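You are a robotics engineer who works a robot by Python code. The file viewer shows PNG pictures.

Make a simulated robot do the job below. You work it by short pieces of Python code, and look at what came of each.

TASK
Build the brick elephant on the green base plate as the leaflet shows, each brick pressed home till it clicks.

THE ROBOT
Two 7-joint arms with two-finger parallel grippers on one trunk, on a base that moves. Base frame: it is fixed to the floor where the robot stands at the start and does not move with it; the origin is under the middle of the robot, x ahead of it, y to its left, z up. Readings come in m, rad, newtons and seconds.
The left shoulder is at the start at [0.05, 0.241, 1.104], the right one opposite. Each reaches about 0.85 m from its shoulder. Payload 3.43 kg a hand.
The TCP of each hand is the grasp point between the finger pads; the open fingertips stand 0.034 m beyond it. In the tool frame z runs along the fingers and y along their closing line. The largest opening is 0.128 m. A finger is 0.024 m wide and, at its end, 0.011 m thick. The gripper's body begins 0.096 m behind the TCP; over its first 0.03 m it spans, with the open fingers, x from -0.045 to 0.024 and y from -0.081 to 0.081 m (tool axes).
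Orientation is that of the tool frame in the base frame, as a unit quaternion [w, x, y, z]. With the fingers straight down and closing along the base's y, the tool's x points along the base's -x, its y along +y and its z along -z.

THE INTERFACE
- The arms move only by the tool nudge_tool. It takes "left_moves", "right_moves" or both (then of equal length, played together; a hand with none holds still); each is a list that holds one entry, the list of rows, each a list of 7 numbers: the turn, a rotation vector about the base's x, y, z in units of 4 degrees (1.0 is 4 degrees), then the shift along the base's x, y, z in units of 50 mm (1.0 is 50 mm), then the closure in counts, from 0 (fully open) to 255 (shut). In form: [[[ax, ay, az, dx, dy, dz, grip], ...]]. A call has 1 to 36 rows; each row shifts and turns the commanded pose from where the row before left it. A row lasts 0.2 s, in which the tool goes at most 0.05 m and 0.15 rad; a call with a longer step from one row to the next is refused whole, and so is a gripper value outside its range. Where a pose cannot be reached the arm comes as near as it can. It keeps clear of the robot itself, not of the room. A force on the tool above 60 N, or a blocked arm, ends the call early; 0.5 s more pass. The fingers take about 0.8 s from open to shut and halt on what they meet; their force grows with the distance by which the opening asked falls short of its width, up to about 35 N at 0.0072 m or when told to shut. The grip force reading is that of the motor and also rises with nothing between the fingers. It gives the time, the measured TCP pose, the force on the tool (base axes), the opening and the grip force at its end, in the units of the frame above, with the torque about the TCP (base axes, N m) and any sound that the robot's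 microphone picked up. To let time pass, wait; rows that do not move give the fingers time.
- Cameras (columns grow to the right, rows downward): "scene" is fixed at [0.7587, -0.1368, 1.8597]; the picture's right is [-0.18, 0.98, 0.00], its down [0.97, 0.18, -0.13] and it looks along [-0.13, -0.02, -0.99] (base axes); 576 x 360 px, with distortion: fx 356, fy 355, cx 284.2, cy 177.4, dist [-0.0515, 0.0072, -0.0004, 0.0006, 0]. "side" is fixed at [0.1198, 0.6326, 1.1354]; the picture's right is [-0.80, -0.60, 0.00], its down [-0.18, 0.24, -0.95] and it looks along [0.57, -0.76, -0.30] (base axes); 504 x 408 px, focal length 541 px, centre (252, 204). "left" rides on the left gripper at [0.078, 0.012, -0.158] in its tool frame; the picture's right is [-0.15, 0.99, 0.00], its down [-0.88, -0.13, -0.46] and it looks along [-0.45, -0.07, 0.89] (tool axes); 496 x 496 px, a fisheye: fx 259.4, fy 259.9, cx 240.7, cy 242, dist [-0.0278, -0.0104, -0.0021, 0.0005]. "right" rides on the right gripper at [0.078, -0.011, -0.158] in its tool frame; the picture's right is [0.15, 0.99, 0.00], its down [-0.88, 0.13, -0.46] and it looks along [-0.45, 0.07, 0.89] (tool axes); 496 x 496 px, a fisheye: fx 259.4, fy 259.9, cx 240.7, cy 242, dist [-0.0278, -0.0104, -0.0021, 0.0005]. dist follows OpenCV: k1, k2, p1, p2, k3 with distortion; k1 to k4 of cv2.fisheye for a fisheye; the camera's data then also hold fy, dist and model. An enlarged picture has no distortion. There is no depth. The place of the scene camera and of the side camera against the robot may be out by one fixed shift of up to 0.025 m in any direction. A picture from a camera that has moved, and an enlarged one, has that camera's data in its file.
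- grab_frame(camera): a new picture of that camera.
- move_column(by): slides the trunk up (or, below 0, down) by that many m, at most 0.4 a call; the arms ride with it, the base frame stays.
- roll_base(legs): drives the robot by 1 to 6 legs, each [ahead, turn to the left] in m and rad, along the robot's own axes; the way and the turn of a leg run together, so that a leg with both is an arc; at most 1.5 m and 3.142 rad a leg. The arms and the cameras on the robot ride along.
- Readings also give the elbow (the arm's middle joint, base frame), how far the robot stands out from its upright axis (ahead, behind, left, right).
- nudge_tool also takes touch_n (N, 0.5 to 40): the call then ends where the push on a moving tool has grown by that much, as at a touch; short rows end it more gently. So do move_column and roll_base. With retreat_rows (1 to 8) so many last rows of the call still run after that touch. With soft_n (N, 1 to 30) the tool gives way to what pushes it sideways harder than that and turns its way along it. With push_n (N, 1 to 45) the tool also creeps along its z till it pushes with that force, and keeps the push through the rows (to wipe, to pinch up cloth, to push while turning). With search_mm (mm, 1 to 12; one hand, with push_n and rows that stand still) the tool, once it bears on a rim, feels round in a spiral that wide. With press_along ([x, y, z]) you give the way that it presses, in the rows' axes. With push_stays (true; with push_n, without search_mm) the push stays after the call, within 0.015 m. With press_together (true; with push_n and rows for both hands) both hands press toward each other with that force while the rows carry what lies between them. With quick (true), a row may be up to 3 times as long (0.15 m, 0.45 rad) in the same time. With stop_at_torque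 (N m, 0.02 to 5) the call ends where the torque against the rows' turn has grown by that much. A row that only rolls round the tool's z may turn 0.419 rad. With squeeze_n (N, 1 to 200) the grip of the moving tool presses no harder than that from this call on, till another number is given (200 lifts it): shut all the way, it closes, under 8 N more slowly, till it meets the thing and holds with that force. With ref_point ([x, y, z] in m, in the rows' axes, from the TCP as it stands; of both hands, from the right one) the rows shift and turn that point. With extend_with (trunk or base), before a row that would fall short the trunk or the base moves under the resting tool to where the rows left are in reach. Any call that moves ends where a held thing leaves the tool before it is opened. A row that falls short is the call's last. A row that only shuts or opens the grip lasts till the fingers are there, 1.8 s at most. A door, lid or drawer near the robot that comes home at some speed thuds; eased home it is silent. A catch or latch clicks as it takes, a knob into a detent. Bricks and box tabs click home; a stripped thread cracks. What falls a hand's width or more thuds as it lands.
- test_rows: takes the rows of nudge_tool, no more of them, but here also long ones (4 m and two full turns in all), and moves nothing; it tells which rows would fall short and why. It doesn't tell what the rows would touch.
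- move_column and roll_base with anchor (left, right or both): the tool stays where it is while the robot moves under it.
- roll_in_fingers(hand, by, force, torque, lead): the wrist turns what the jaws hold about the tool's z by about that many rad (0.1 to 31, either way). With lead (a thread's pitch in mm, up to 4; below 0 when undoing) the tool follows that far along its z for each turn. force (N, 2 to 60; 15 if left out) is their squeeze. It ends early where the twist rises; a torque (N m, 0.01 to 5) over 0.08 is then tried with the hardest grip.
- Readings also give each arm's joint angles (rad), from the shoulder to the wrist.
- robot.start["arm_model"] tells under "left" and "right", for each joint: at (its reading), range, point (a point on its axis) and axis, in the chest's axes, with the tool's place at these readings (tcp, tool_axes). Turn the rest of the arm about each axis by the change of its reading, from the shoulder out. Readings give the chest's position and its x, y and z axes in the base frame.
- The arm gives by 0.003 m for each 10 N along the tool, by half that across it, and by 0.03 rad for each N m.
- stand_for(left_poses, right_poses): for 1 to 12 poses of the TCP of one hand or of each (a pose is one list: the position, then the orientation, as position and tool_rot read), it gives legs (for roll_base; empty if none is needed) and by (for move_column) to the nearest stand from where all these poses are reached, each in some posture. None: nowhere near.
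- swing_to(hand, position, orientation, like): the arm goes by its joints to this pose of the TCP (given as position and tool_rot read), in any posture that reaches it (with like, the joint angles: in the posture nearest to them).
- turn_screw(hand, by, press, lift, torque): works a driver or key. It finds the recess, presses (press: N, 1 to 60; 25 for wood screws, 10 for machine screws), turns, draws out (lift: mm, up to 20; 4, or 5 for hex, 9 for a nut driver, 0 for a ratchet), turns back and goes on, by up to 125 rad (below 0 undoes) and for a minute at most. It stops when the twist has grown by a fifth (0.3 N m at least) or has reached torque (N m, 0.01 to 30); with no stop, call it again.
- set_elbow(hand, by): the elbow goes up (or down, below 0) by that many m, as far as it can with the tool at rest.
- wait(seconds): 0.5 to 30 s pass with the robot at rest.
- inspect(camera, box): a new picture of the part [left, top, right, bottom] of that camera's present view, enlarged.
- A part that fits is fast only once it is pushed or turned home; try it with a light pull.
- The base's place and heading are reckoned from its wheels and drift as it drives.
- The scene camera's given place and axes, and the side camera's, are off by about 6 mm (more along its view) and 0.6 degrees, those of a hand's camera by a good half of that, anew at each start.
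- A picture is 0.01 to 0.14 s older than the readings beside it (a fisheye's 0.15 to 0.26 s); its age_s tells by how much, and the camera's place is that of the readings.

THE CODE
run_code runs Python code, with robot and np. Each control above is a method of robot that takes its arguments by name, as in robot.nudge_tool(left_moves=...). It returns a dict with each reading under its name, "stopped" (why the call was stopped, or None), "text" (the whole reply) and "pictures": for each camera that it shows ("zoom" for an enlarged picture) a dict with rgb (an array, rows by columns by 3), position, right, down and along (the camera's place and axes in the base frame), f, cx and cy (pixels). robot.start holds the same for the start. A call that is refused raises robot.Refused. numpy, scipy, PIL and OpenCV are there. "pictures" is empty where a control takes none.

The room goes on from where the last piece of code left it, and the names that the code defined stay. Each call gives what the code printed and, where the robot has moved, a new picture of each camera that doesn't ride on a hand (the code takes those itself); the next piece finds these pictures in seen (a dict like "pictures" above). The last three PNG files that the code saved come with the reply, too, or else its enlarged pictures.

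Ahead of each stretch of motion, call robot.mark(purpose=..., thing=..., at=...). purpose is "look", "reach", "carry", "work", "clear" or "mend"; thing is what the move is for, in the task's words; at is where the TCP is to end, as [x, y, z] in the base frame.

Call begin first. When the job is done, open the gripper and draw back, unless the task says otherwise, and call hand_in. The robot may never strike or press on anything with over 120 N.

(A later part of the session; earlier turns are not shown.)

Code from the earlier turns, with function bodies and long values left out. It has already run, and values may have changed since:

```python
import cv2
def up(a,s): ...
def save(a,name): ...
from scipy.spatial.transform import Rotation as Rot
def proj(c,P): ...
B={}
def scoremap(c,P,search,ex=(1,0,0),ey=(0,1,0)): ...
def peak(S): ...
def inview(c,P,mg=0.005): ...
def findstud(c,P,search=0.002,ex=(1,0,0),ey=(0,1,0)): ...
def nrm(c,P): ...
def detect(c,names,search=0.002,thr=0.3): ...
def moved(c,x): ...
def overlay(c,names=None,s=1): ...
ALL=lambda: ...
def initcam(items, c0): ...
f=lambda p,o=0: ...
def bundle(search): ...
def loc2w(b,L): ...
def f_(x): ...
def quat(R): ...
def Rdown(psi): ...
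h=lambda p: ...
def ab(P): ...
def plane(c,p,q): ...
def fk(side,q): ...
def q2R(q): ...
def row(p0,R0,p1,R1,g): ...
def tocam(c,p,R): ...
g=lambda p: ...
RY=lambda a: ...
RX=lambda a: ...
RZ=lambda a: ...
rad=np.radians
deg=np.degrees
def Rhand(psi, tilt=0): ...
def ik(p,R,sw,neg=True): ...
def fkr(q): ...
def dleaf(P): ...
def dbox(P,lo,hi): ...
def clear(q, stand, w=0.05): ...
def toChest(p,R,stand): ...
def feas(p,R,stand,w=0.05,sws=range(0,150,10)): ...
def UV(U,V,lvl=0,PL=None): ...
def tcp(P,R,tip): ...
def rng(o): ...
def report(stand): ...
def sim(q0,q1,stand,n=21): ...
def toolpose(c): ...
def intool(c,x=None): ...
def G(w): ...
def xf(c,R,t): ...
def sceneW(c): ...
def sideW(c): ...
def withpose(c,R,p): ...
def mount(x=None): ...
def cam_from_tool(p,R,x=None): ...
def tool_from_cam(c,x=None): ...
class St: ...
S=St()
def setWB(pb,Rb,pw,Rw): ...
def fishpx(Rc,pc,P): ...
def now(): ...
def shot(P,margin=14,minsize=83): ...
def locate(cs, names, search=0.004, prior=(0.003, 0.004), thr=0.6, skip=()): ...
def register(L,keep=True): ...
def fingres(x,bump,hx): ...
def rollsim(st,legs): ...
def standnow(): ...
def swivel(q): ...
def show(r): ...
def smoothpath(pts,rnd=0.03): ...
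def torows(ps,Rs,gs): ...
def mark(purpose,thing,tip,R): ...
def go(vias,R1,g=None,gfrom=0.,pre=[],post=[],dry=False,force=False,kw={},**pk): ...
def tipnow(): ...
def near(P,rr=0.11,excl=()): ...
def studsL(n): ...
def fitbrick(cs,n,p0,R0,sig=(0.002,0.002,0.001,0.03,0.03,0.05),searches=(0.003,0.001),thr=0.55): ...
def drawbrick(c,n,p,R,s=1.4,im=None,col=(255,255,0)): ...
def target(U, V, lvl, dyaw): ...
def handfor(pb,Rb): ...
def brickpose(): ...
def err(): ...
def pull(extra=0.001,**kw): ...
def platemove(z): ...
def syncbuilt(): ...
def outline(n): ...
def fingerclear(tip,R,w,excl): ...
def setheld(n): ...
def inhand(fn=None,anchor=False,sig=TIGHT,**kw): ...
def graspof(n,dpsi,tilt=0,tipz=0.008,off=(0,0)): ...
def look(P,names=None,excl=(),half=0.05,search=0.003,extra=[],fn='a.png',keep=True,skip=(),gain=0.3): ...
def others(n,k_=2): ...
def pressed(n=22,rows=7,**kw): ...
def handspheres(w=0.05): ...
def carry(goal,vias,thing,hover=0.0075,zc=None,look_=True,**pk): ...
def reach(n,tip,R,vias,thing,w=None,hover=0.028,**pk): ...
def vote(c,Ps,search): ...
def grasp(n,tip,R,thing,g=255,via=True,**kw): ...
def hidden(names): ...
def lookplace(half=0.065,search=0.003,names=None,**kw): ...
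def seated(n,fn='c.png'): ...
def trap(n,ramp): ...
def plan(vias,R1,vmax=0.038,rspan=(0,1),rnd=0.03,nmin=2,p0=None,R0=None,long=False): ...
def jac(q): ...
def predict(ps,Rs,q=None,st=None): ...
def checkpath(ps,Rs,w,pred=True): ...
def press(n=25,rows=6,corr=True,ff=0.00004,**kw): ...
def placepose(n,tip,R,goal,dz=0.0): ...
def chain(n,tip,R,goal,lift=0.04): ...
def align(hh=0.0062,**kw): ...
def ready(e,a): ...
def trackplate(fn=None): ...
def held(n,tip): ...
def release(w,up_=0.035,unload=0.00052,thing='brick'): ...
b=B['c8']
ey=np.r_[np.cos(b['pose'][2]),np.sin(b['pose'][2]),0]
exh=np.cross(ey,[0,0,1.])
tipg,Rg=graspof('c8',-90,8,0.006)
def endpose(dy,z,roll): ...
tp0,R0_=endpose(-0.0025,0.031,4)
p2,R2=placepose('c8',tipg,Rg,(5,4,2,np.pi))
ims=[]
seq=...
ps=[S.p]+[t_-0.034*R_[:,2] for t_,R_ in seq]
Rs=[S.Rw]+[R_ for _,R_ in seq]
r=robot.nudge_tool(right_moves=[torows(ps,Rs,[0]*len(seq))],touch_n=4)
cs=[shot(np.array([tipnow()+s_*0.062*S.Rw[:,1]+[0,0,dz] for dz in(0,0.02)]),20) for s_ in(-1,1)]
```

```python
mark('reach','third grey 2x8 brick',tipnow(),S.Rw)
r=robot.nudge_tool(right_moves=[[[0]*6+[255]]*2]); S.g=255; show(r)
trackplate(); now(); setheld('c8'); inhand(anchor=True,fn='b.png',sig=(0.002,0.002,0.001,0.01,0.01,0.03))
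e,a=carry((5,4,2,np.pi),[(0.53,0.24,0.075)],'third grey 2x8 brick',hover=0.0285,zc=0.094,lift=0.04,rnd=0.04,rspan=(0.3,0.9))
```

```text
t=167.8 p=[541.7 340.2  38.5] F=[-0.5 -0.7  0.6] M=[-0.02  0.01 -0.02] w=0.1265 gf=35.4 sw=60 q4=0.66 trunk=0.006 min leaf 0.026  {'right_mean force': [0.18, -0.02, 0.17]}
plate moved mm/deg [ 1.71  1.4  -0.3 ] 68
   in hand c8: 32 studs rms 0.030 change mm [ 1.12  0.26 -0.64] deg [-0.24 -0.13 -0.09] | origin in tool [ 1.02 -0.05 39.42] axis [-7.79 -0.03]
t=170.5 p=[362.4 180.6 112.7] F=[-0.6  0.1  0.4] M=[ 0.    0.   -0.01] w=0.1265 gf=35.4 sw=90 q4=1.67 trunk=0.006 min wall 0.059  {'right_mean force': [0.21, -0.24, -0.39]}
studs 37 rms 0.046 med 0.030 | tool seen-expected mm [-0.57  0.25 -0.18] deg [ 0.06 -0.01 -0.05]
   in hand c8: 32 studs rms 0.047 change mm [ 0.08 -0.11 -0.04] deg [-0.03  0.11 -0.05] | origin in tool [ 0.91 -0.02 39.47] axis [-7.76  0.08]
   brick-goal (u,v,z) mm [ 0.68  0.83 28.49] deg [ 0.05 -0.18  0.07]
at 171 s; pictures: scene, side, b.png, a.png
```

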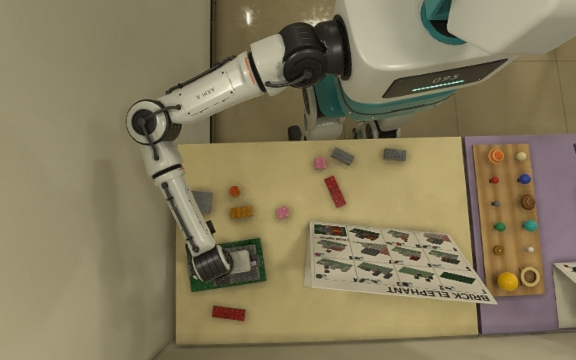

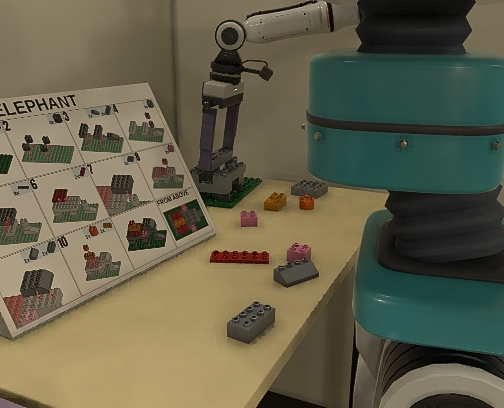

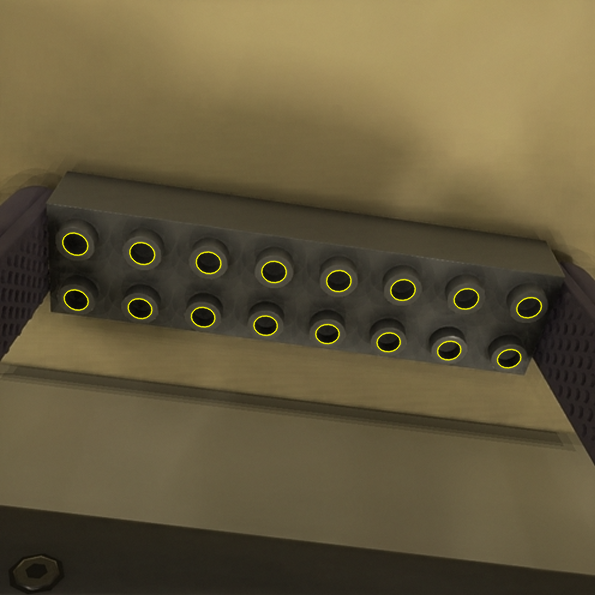

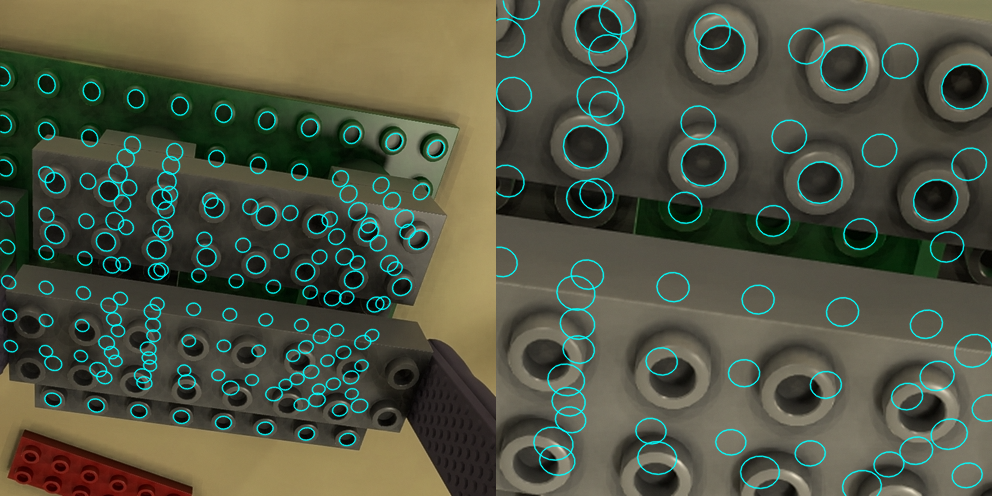

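```python
pt,Rt=target(*S.goal); t1,R=handfor(pt+[0,0,0.024],Rt); t2,_=handfor(pt+[0,0,0.007],Rt)
mark('carry','third grey 2x8 brick',t2,R)
r=go([t1,t2],R,vmax=0.005,rspan=(0,0.2),rnd=0.001,post=[S.g]*2,kw=dict(touch_n=4))
lookplace(); inhand(); e,a=err()
```

```text
t=172.5 p=[360.2 181.7  91.3] F=[-0.4  0.2  0.4] M=[0.01 0.01 0.02] w=0.1265 gf=35.1 sw=91 q4=1.65 trunk=0.006 min wall 0.061  {'right_mean force': [-0.03, -0.11, -0.18]}
studs 49 rms 0.061 med 0.032 | tool seen-expected mm [0.56 0.54 0.14] deg [ 0.04 -0.16  0.01]
   in hand c8: 32 studs rms 0.048 change mm [ 0.08 -0.11 -0.04] deg [-0.03  0.12 -0.06] | origin in tool [ 0.91 -0.02 39.48] axis [-7.76  0.08]
   brick-goal (u,v,z) mm [-0.85  0.02  7.44] deg [ 0.18 -0.17  0.03]
at 173 s; pictures: scene, side, a.png
```

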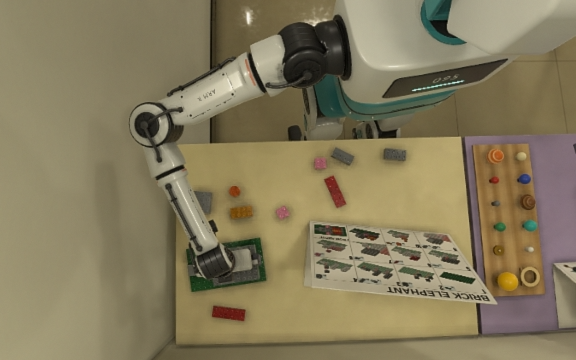

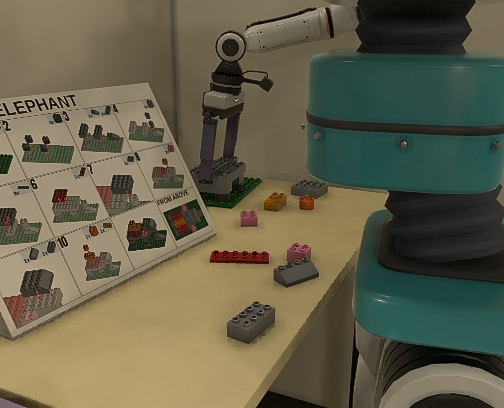

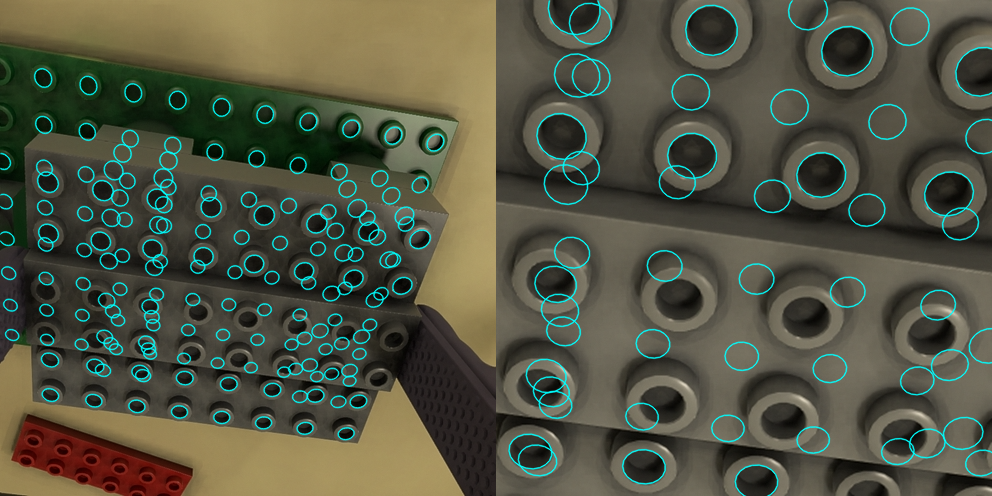

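```python
if pressed(28):
    release(0.128,0.036,thing='third grey 2x8 brick'); seated('c8')
    for n_,dp,tl,dy,V in(('r2',-90,6,np.pi/2,4),('r2',-90,8,np.pi/2,4),('r1',-90,0,np.pi/2,4),('r1',90,0,np.pi/2,4),('r1',90,0,-np.pi/2,4)):
        tip,R=graspof(n_,dp,tl,0.002); print(n_,dp,tl,fingerclear(tip,R,0.108,[n_]),ik(*toChest(tip-0.034*R[:,2],R,standnow()),1.2)); chain(n_,tip,R,(5,4,3,dy))
```

```text
t=174.1 p=[361.  181.   84.2] F=[-4.3  0.  26.5] M=[-0.19  0.22 -0.15] w=0.1265 gf=34.9 sw=91 q4=1.62 trunk=0.006 min wall 0.064  {'right_mean force': [-4.2, -1.43, 26.12], 'heard': 'click'}
studs 48 rms 0.051 med 0.035 | tool seen-expected mm [-0.01  0.46 -0.56] deg [-0.01 -0.17 -0.22]
   in hand c8: 32 studs rms 0.046 change mm [ 0.08 -0.13 -0.03] deg [ 0.02  0.1  -0.05] | origin in tool [ 0.9  -0.01 39.47] axis [-7.8   0.06]
   brick-goal (u,v,z) mm [-0.01  0.43 -0.3 ] deg [ 0.47 -0.12 -0.02]
t=175.7 p=[361.  180.4 119. ] F=[ 0.7 -0.1 -0.4] M=[ 0.03 -0.01 -0.01] w=0.128 gf=0.1 sw=90 q4=1.68 trunk=0.004 min wall 0.057  
studs 50 rms 0.056 med 0.035 | tool seen-expected mm [-0.64  0.46 -1.98] deg [ 0.07 -0.15 -0.08]
   seated c8: 40 studs rms 0.045 off mm [ 0.03 -0.06  0.05] deg [-0.16  0.15 -0.04]
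r2 -90 6 {} [ 1.0192  0.7094 -0.9093  0.4988  1.1308 -1.2363  0.0169]
chain: every row is in reach | place {'wall': 0.081, 'back': 0.171, 'leaf': 0.081, 'body': 0.282, 'table': 0.241} {'a8': 5.6, 'b8': 5.6, 'c8': 6.4}
r2 -90 8 {} [ 0.9567  0.7583 -0.8676  0.6239  1.1073 -1.2227  0.0749]
chain: every row is in reach | place {'wall': 0.083, 'back': 0.172, 'leaf': 0.075, 'body': 0.281, 'table': 0.24} {'a8': 5.6, 'b8': 5.6, 'c8': 6.4}
r1 -90 0 {'p1': 10.0} [ 0.6683  0.8036 -1.3569  2.2175  0.8117 -1.5633  2.7078]
chain: every row is in reach | place {'wall': 0.077, 'back': 0.17, 'leaf': 0.1, 'body': 0.286, 'table': 0.245} {'a8': 5.6, 'b8': 5.6, 'c8': 6.4}
r1 90 0 {'p1': 10.0} [ 0.6683  0.8036 -1.3569  2.2175  0.8117 -1.5633 -0.4338]
chain: every row is in reach | place {'wall': 0.077, 'back': 0.17, 'leaf': 0.151, 'body': 0.286, 'table': 0.245} {'a8': 5.6, 'b8': 5.6, 'c8': 6.4}
r1 90 0 {'p1': 10.0} [ 0.6683  0.8036 -1.3569  2.2175  0.8117 -1.5633 -0.4338]
chain: right hand would fall short: row 4, 5 (row 4: joint 7 at its end (1 is at the shoulder); short by 0.127 m and 1.012 rad; another posture of the arm reaches the last pose; with extend_with the robot looks for a place from which the rows are in reach) | place {'wall': 0.077, 'back': 0.17, 'leaf': 0.1, 'body': 0.286, 'table': 0.245} {'a8': 5.6, 'b8': 5.6, 'c8': 6.4}
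at 176 s; pictures: scene, side, a.png, c.png
```

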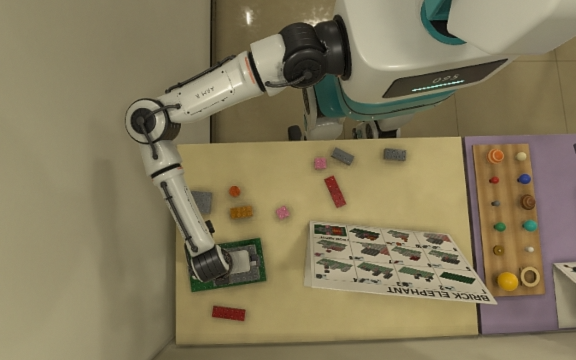

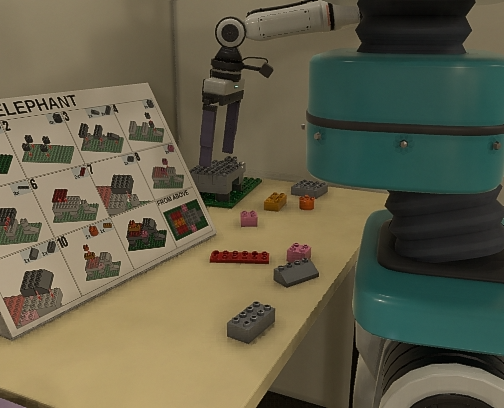

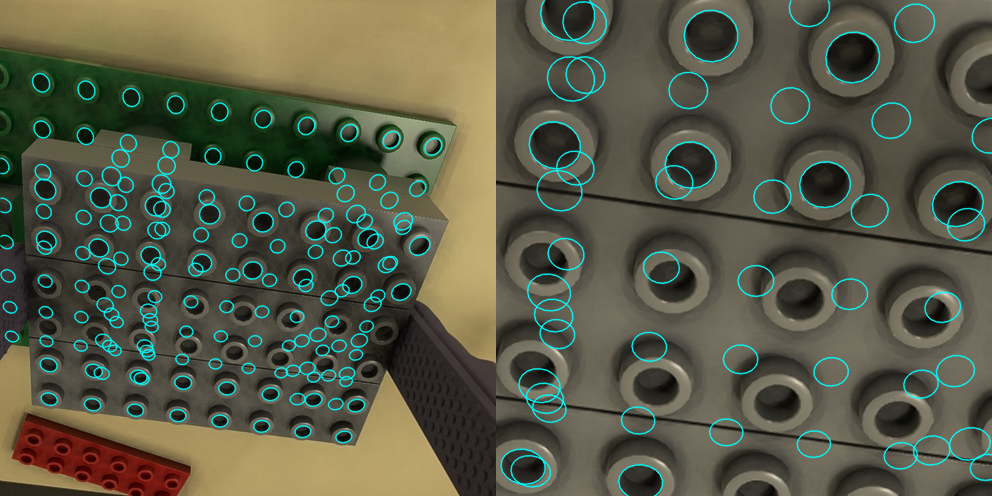

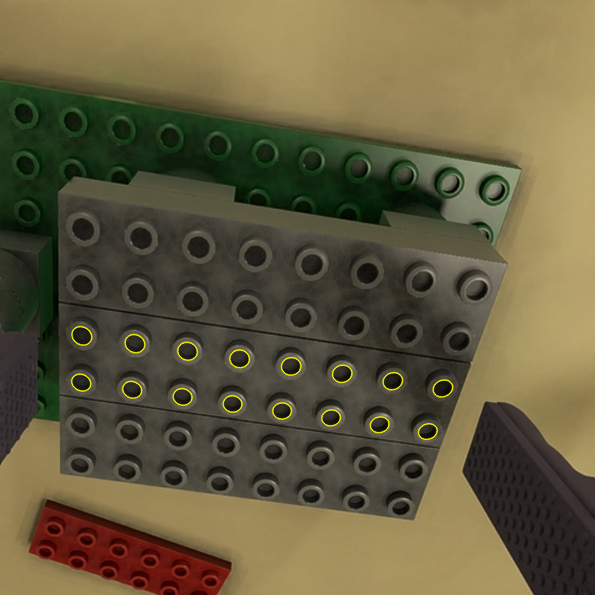

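```python
tip,R=graspof('r2',-90,6,0.0021)
reach('r2',tip,R,[(0.46,0.165,0.085)],'red plate',w=0.108,hover=0.02,rnd=0.04,gfrom=0.3)
grasp('r2',tip,R,'red plate')
e,a=carry((5,4,3,np.pi/2),[],'red plate',zc=0.088,lift=0.085,rnd=0.035,rspan=(0.2,0.9))
```

```text
t=177.6 p=[506.  158.2  54.5] F=[-1.2  0.5  0.1] M=[-0.01 -0.03 -0.04] w=0.1081 gf=0.0 sw=62 q4=0.61 trunk=0.004 min back 0.061  {'right_mean force': [0.03, 0.05, 0.16]}
studs 20 rms 0.018 med 0.010 | tool seen-expected mm [-0.3  -0.35  0.65] deg [-0.    0.19 -0.07]
   tip-aim mm [-0.55  1.36 19.24]
t=179.6 p=[505.6 156.1  36.2] F=[ 0.1 -0.2 -0.9] M=[-0.03  0.03 -0.01] w=0.0945 gf=34.4 sw=62 q4=0.52 trunk=0.004 min back 0.061  {'right_mean force': [0.1, 0.32, 0.04]}
plate moved mm/deg [ 1.86  1.64 -0.27] 55
studs 5 rms 0.026 med 0.015 | tool seen-expected mm [ 0.14  0.04 -0.16] deg [-0.06 -0.01 -0.08]
   tip-aim mm [-0.37 -0.55  0.15]
   in hand r2: 24 studs rms 0.045 change mm [-0.64 -0.12 -0.25] deg [-0.31  0.06 -0.18] | origin in tool [ 0.04 -0.05 36.52] axis [-5.9  -0.09]
t=183.9 p=[364.9 185.  107.2] F=[ 0.4 -0.2 -1.2] M=[ 0.02 -0.    0.01] w=0.0945 gf=35.1 sw=76 q4=1.58 trunk=0.004 min leaf 0.083  {'right_mean force': [-0.46, 0.14, -0.24]}
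studs 54 rms 0.066 med 0.052 | tool seen-expected mm [ 0.34 -0.4   0.51] deg [ 0.05 -0.02 -0.04]
   in hand r2: 24 studs rms 0.042 change mm [-0.03 -0.03 -0.11] deg [-0.19  0.01 -0.01] | origin in tool [-0.01 -0.07 36.63] axis [-5.71 -0.08]
   brick-goal (u,v,z) mm [ 1.25 -0.04  7.26] deg [-0.03 -0.03  0.13]
at 184 s; pictures: scene, side, b.png, a.png
```

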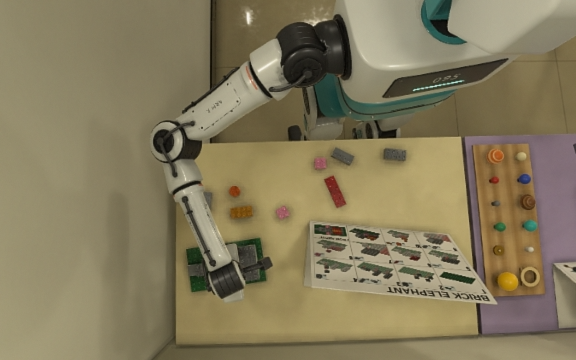

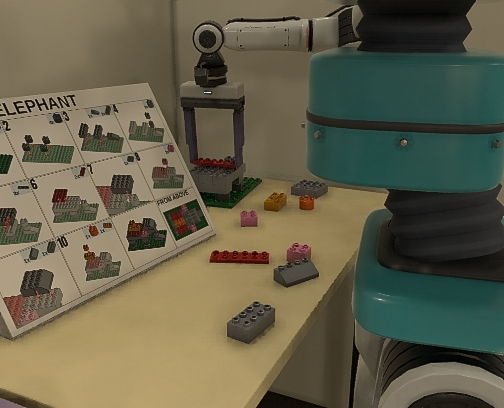

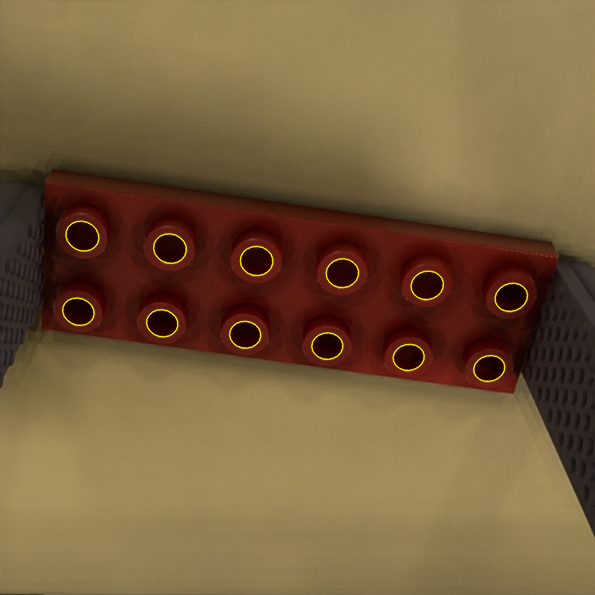

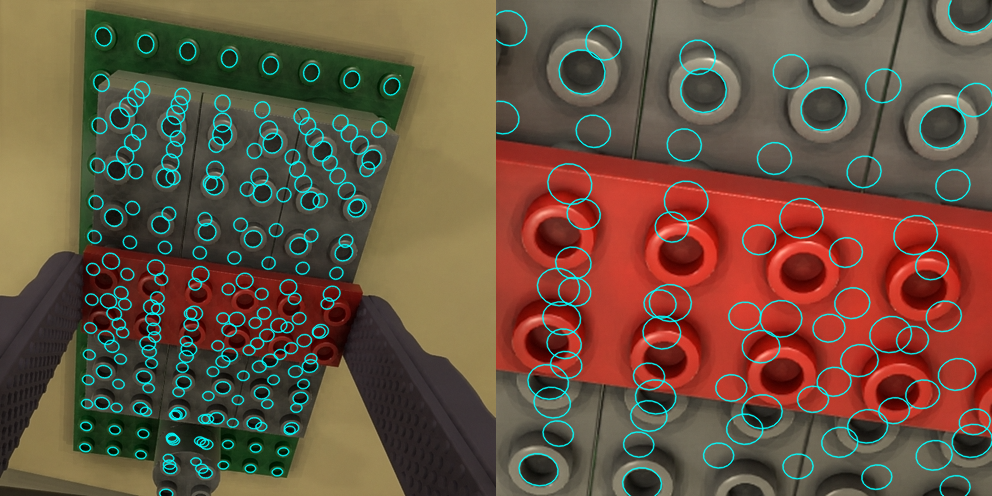

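```python
if pressed(34):
    release(0.108,0.03,thing='red plate'); seated('r2')
```

```text
t=185.6 p=[364.4 186.5 101.1] F=[-4.8  0.9 33.3] M=[-0.05  0.27  0.03] w=0.0945 gf=34.6 sw=76 q4=1.57 trunk=0.004 min leaf 0.081  {'right_mean force': [-4.37, -0.32, 30.37]}
studs 64 rms 0.061 med 0.037 | tool seen-expected mm [ 0.28 -0.77 -0.53] deg [ 0.02 -0.07 -0.12]
   in hand r2: 24 studs rms 0.030 change mm [-0.01 -0.05 -0.12] deg [-0.31 -0.01  0.01] | origin in tool [-0.06 -0.06 36.65] axis [-5.59 -0.1 ]
   brick-goal (u,v,z) mm [0.43 0.13 0.19] deg [ 0.96 -0.67 -0.04]
at 186 s; pictures: scene, side, a.png
```

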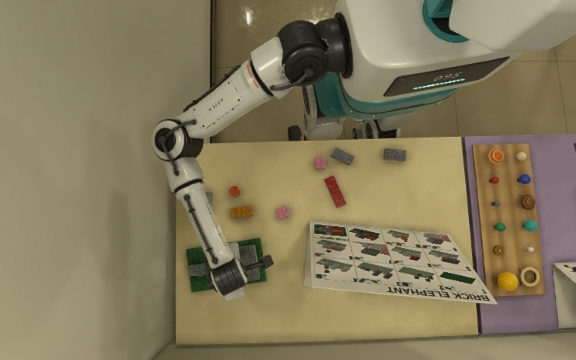

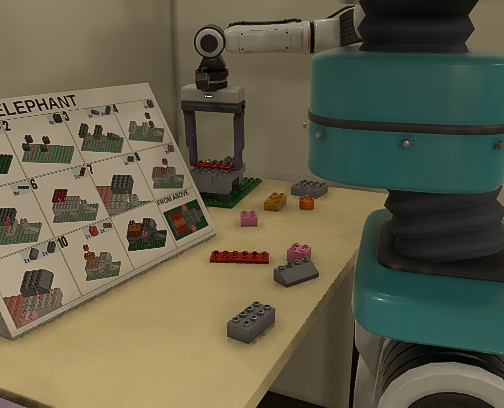

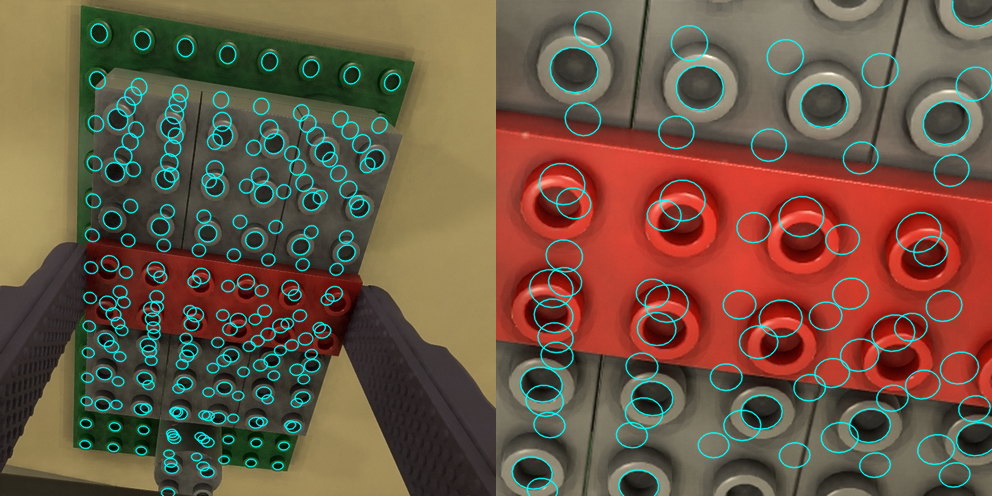

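```python
ff0=S.ff.copy()
ok=pressed(42,rows=6,ff=0.00001); S.ff=S.ff+ff0
print(ok)
```

```text
t=187.0 p=[365.8 185.7  99.8] F=[-7.  -0.4 40.3] M=[-0.13  0.27  0.12] w=0.0945 gf=35.1 sw=75 q4=1.55 trunk=0.004 min leaf 0.080  {'heard': 'click'}
studs 63 rms 0.062 med 0.039 | tool seen-expected mm [-0.51 -0.1  -0.05] deg [-0.08 -0.08 -0.17]
   in hand r2: 24 studs rms 0.028 change mm [-0.03  0.    0.06] deg [-0.41 -0.11  0.01] | origin in tool [-0.04 -0.06 36.47] axis [-5.49 -0.2 ]
   brick-goal (u,v,z) mm [ 0.38  0.11 -0.51] deg [ 0.06 -0.52 -0.05]
True
at 187 s; pictures: scene, side, a.png
```

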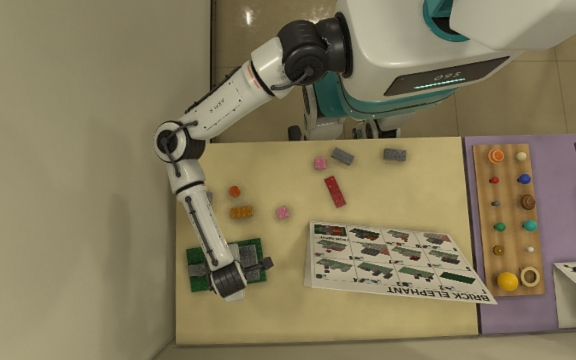

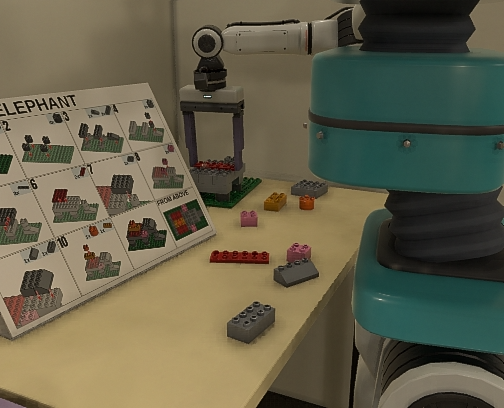

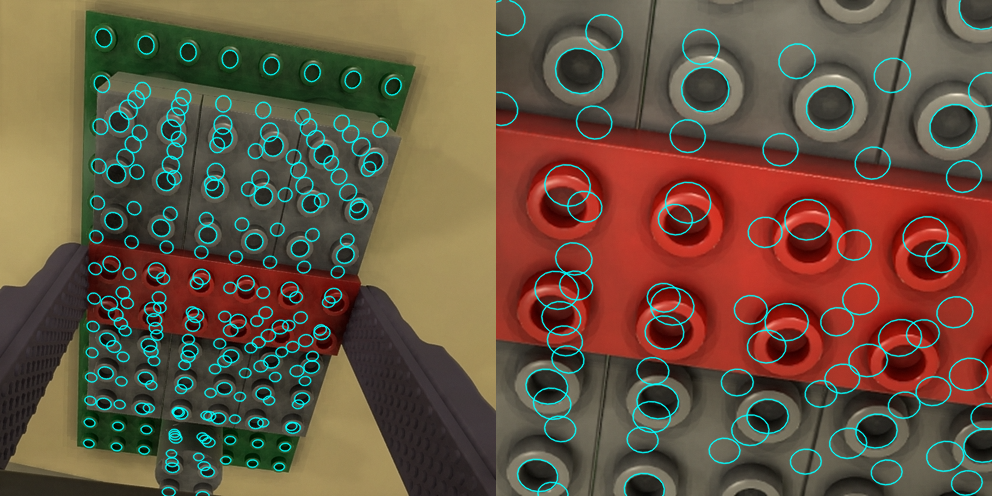

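```python
release(0.108,0.03,unload=0.0005,thing='red plate'); seated('r2')
tip,R=graspof('r1',-90,0,0.0015)
reach('r1',tip,R,[(0.2,0.33,0.085),(0.165,0.47,0.045)],'second red plate',hover=0.026,dry=True); print(S.swpred)
ps,Rs,u=plan([np.array(v) for v in[(0.2,0.33,0.085),(0.165,0.47,0.045),tip+[0,0,0.026],tip]],R); print(predict(ps,Rs)[-1])
```

```text
t=188.8 p=[363.9 186.4 125.7] F=[-0.3 -1.1 -0.4] M=[-0.03  0.03  0.04] w=0.1077 gf=0.1 sw=74 q4=1.59 trunk=0.003 min leaf 0.086  
studs 69 rms 0.069 med 0.036 | tool seen-expected mm [-0.    0.46 -0.14] deg [-0.03 -0.03  0.04]
   seated r2: 32 studs rms 0.049 off mm [ 0.01 -0.08 -0.21] deg [-0.25 -0.14 -0.02]
15 rows {'wall': 0.063, 'back': 0.171, 'leaf': 0.029, 'body': 0.073, 'table': 0.181} every row is in reach
51
[ 0.3392  0.7009 -0.9938  2.2059  0.6672 -1.7347  2.505 ]
at 189 s; pictures: scene, side, c.png
```

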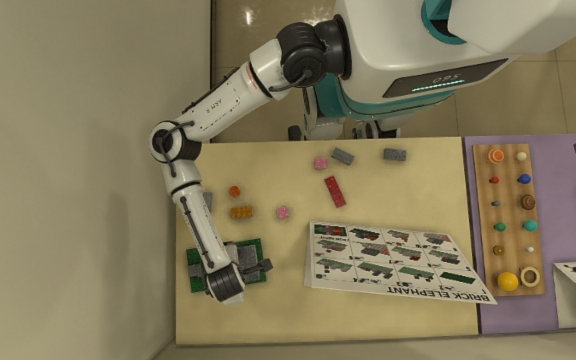

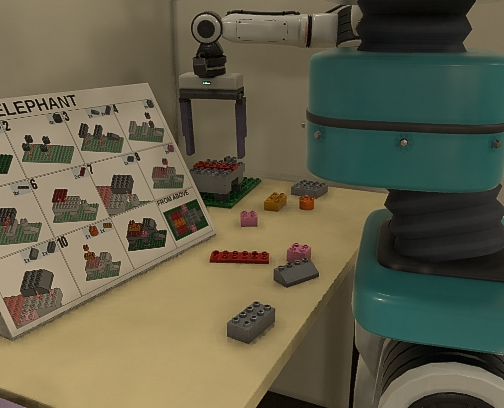

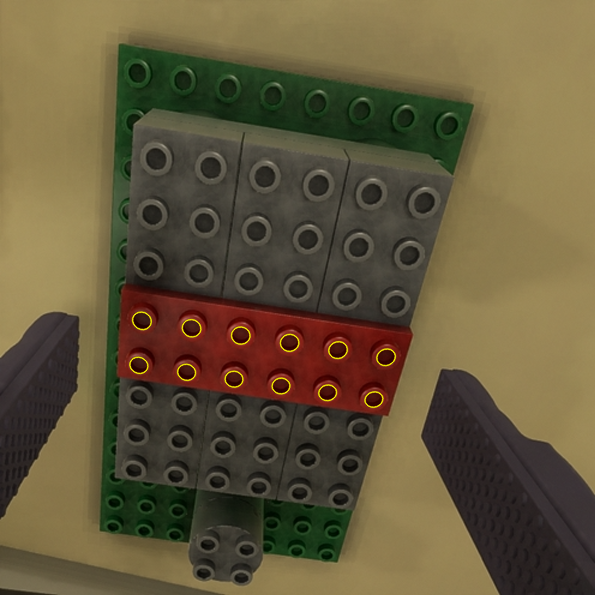

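```python
def press(n=25,rows=6,corr=True,ff=0.00004,fr=0.018,**kw):
    pb,Rb=brickpose(); pt,Rt=target(*S.goal); tip,R=handfor(pt+[0,0,pb[2]-pt[2]],Rt); p1=tip-0.034*R[:,2]
    mark('work','press the brick home',handfor(pt,Rt)[0],R)
    rr=(torows([S.p,p1],[S.Rw,R],[S.g]) if corr else [[0]*6+[S.g]])+[[0]*6+[S.g] for i in range(rows-1)]
    S.ff=np.array([-1,0,0])*ff*n; S.fr=np.array([0.25,0.97,0])*fr*n
    for i in(1,2,3): rr[i][:6]=[float(v) for v in np.r_[S.R.T@S.fr/3/4,S.R.T@S.ff/3/0.05]]
    r=robot.nudge_tool(right_moves=[rr],push_n=n,press_along=[0,0,-1],**kw); show(r); return r
def release(w,up_=0.035,unload=0.00051,thing='brick'):
    n=S.held; F=S.R@np.array(S.r['right_ft_force']); d=np.array([0,0,max(F[2]-1,0)*unload])-S.ff
    g=G(w); m=max(3,int(np.ceil(up_/0.014))); sv_=np.sin(np.pi*(np.arange(m)+0.5)/m); sv_/=sv_.sum()
    rows=([[float(v) for v in np.r_[-S.R.T@S.fr/4*f_,S.R.T@d/0.05*f_]]+[S.g] for f_ in(0.6,0.4)] if d[2]>0.0005 else [])+[[0]*6+[g]]+[[0,0,0,0,0,float(up_*f_/0.05),g] for f_ in sv_]
    mark('clear',thing,tipnow()+[0,0,up_],S.Rw)
    r=robot.nudge_tool(right_moves=[rows]); S.g=g; show(r)
    S.at[n]=S.goal; S.built.append(n); S.loose.remove(n); S.held=None; syncbuilt()
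reach('r1',tip,R,[(0.19,0.29,0.088),(0.162,0.475,0.05)],'second red plate',hover=0.027,rnd=0.06)
grasp('r1',tip,R,'second red plate')
e,a=carry((3,4,3,np.pi/2),[(0.19,0.29,0.08)],'second red plate',hover=0.0095,zc=0.09,lift=0.045,rnd=0.04)
```

```text
t=191.9 p=[163.5 482.4  62. ] F=[ 0.9 -0.3 -0.4] M=[0.01 0.01 0.  ] w=0.1077 gf=0.3 sw=51 q4=2.27 trunk=0.003 min leaf 0.042  {'right_mean force': [-0.1, 0.08, -0.24]}
studs 31 rms 0.042 med 0.024 | tool seen-expected mm [0.53 0.08 1.16] deg [ 0.06  0.03 -0.13]
   tip-aim mm [ 2.8  -0.08 27.62]
t=193.7 p=[160.6 481.6  36. ] F=[-0.2  0.  -0.2] M=[0.01 0.01 0.  ] w=0.0946 gf=35.0 sw=51 q4=2.21 trunk=0.003 min leaf 0.040  {'right_mean force': [-0.07, 0.27, 0.26]}
plate moved mm/deg [ 3.29  1.54 -0.31] 80
studs 12 rms 0.057 med 0.041 | tool seen-expected mm [ 0.85  1.12 -0.73] deg [0.17 0.11 0.02]
   tip-aim mm [ 0.17  0.19 -0.23]
   in hand r1: 24 studs rms 0.052 change mm [ 0.21  0.03 -0.3 ] deg [-0.65  0.02  0.  ] | origin in tool [-0.22 -0.02 35.57] axis [ 0.9  -0.14]
t=196.8 p=[361.1 214.4 110.2] F=[-0.7  0.1 -0.7] M=[-0.04 -0.01 -0.03] w=0.0946 gf=35.0 sw=74 q4=1.59 trunk=0.003 min leaf 0.075  {'right_mean force': [0.4, 0.05, -0.32]}
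studs 50 rms 0.056 med 0.040 | tool seen-expected mm [ 0.49 -1.14 -1.15] deg [ 0.04 -0.11 -0.03]
   in hand r1: 24 studs rms 0.052 change mm [-0.02  0.03  0.04] deg [ 0.01 -0.02 -0.  ] | origin in tool [-0.19 -0.04 35.53] axis [ 0.88 -0.16]
   brick-goal (u,v,z) mm [ 0.34 -1.46  9.51] deg [ 0.23 -0.6  -0.21]
at 197 s; pictures: scene, side, b.png, a.png
```

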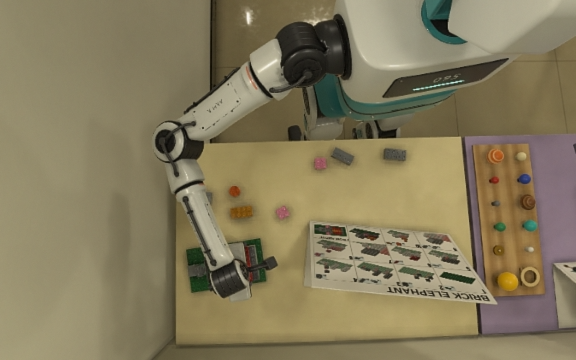

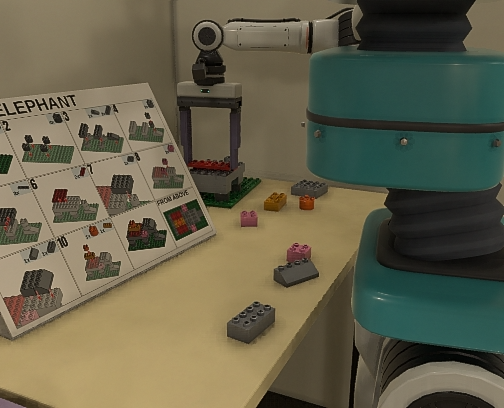

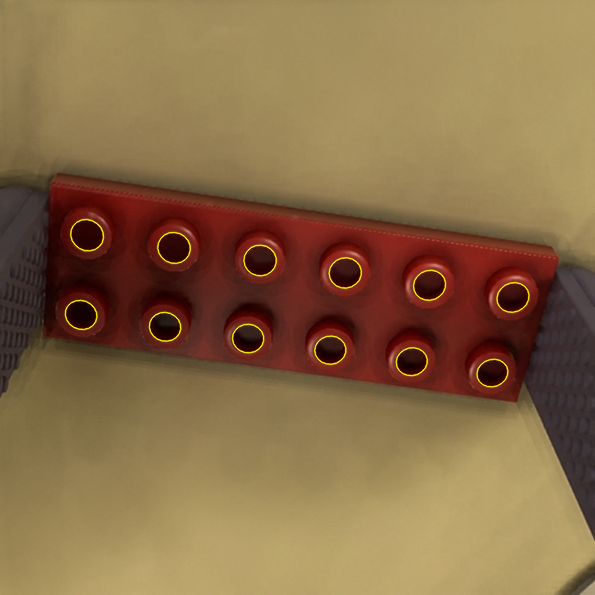

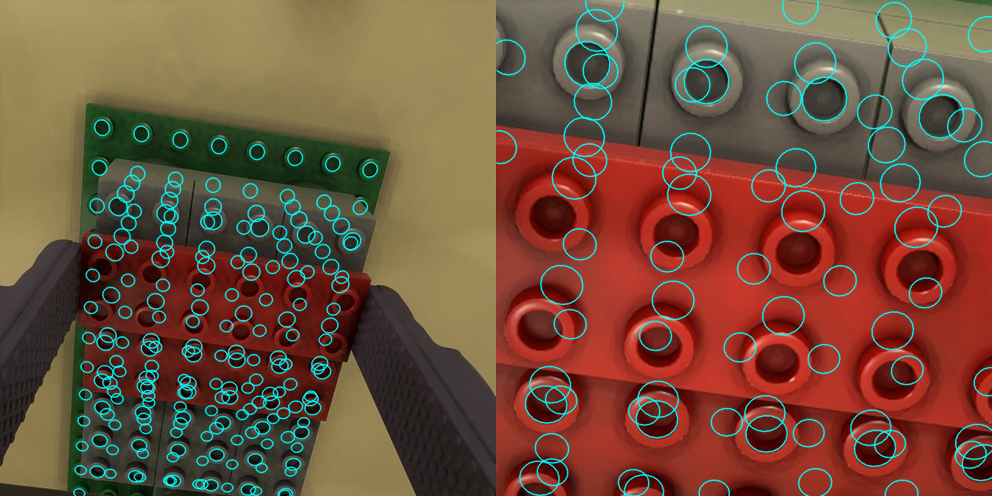

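```python
e,a=align(0.0072)
if ready(e,a) and pressed(40,rows=8):
    release(0.108,0.03,thing='second red plate'); seated('r1')
```

```text
t=197.8 p=[362.8 213.8 107. ] F=[0.4 0.3 0.3] M=[ 0.03 -0.02  0.01] w=0.0946 gf=34.9 sw=73 q4=1.57 trunk=0.003 min leaf 0.076  {'right_mean force': [0.32, 0.38, -0.06]}
studs 49 rms 0.052 med 0.037 | tool seen-expected mm [ 0.95 -0.25  0.43] deg [ 0.   -0.09 -0.01]
   in hand r1: 24 studs rms 0.051 change mm [-0.02  0.02  0.03] deg [ 0.04 -0.01  0.  ] | origin in tool [-0.19 -0.04 35.54] axis [ 0.86 -0.15]
   brick-goal (u,v,z) mm [-0.17  0.54  7.89] deg [-0.14  0.29 -0.16]
t=199.5 p=[362.8 214.   99.2] F=[-5.4  1.2 39.7] M=[-0.16  0.27  0.06] w=0.0947 gf=34.8 sw=73 q4=1.55 trunk=0.003 min leaf 0.074  {'right_mean force': [-4.08, -0.88, 34.75], 'heard': 'click'}
studs 49 rms 0.066 med 0.036 | tool seen-expected mm [ 0.35 -0.76 -0.33] deg [-0.   -0.19  0.06]
   in hand r1: 24 studs rms 0.050 change mm [-0.02  0.04  0.24] deg [0.   0.11 0.02] | origin in tool [-0.18 -0.06 35.33] axis [ 0.89 -0.03]
   brick-goal (u,v,z) mm [ 0.36  0.12 -0.42] deg [ 0.21 -0.19 -0.02]
t=201.5 p=[362.5 212.2 127.6] F=[0.3 0.3 0.6] M=[0.01 0.01 0.03] w=0.1076 gf=0.0 sw=72 q4=1.60 trunk=0.002 min leaf 0.080  
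studs 54 rms 0.052 med 0.031 | tool seen-expected mm [-0.39  0.9  -1.91] deg [-0.01 -0.21 -0.36]
   seated r1: 32 studs rms 0.020 off mm [ 0.04 -0.11 -0.33] deg [-0.26 -0.14 -0.02]
at 202 s; pictures: scene, side, a.png, c.png
```

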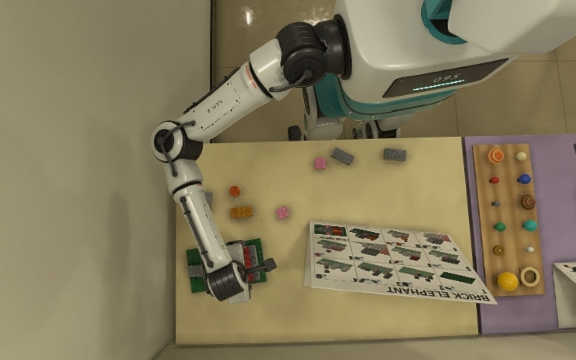

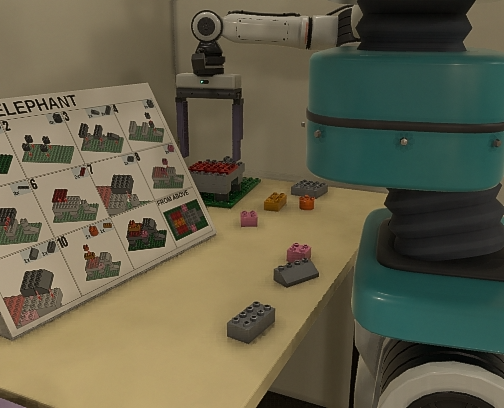

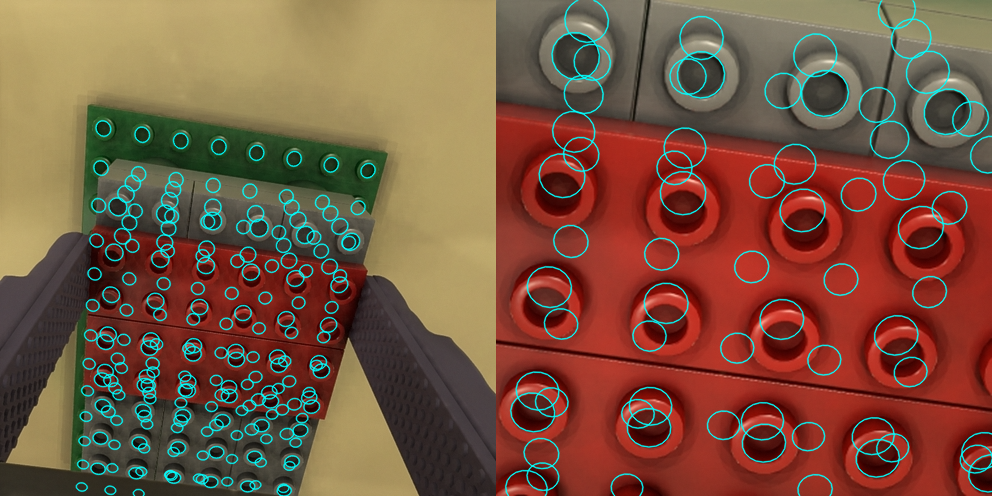

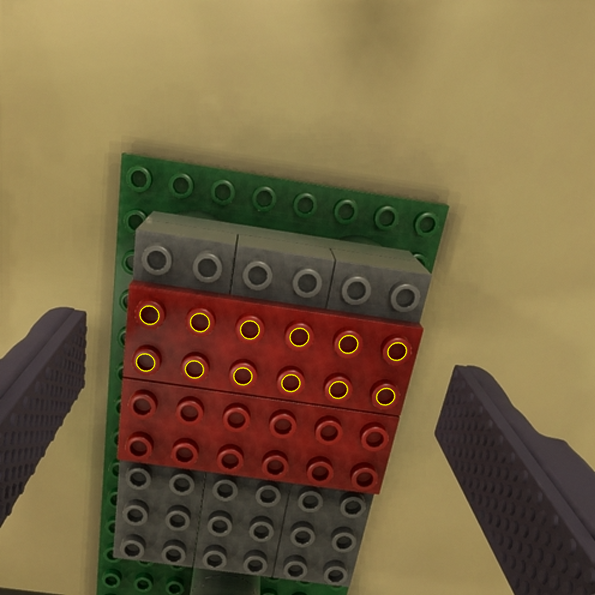

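```python
tip,R=graspof('44',-180,0,0.0065,(0.003,0)); print(fingerclear(tip,R,0.078,['44'])); chain('44',tip,R,(10,4,3,np.pi))
reach('44',tip,R,[(0.24,0.12,0.09),(0.187,0.08,0.06)],'grey 4x4 brick (head)',w=0.078,hover=0.026,rnd=0.05,gfrom=0.4)
grasp('44',tip,R,'grey 4x4 brick (head)')
e,a=carry((10,4,3,np.pi),[(0.26,0.09,0.092)],'grey 4x4 brick (head)',zc=0.095,lift=0.06,rnd=0.04)
```

```text
{}
chain: every row is in reach | place {'wall': 0.074, 'back': 0.159, 'leaf': 0.171, 'body': 0.294, 'table': 0.262} {}
t=204.0 p=[181.6  80.5  64.4] F=[ 0.5 -0.8  0.1] M=[-0.01 -0.04 -0.03] w=0.0778 gf=0.1 sw=143 q4=1.83 trunk=0.002 min wall 0.052  {'right_mean force': [-0.09, -0.45, -0.06]}
studs 44 rms 0.041 med 0.028 | tool seen-expected mm [ 0.11 -0.72  1.33] deg [ 0.07  0.1  -0.05]
   tip-aim mm [-0.2   1.75 25.18]
t=205.9 p=[182.6  78.4  41. ] F=[ 0.1 -0.8  0.3] M=[-0.01 -0.02 -0.01] w=0.0624 gf=34.7 sw=141 q4=1.78 trunk=0.002 min wall 0.047  {'right_mean force': [0.16, 0.01, 0.15]}
plate moved mm/deg [4.   2.08 0.  ] 83
studs 12 rms 0.024 med 0.014 | tool seen-expected mm [-1.25 -0.21  0.32] deg [-0.13  0.04 -0.06]
   tip-aim mm [-1.01 -0.23  0.86]
   in hand 44: 16 studs rms 0.041 change mm [-0.54  0.96  0.58] deg [0.14 0.61 0.03] | origin in tool [-3.38 -0.   40.82] axis [ 0.07 -0.16]
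t=208.4 p=[379.1 105.6 111.3] F=[ 0.6 -0.2  0.4] M=[ 0.01  0.02 -0.02] w=0.0624 gf=35.4 sw=73 q4=1.27 trunk=0.002 min wall 0.084  {'right_mean force': [0.06, 0.16, -0.32]}
studs 23 rms 0.024 med 0.013 | tool seen-expected mm [-0.84  0.67 -0.48] deg [-0.06  0.02 -0.03]
   in hand 44: 16 studs rms 0.042 change mm [-0.05  0.04 -0.14] deg [ 0.06 -0.01  0.01] | origin in tool [-3.43 -0.06 40.96] axis [ 0.06 -0.1 ]
   brick-goal (u,v,z) mm [0.06 1.02 5.79] deg [ 0.42  0.47 -0.01]
at 208 s; pictures: scene, side, b.png, a.png
```

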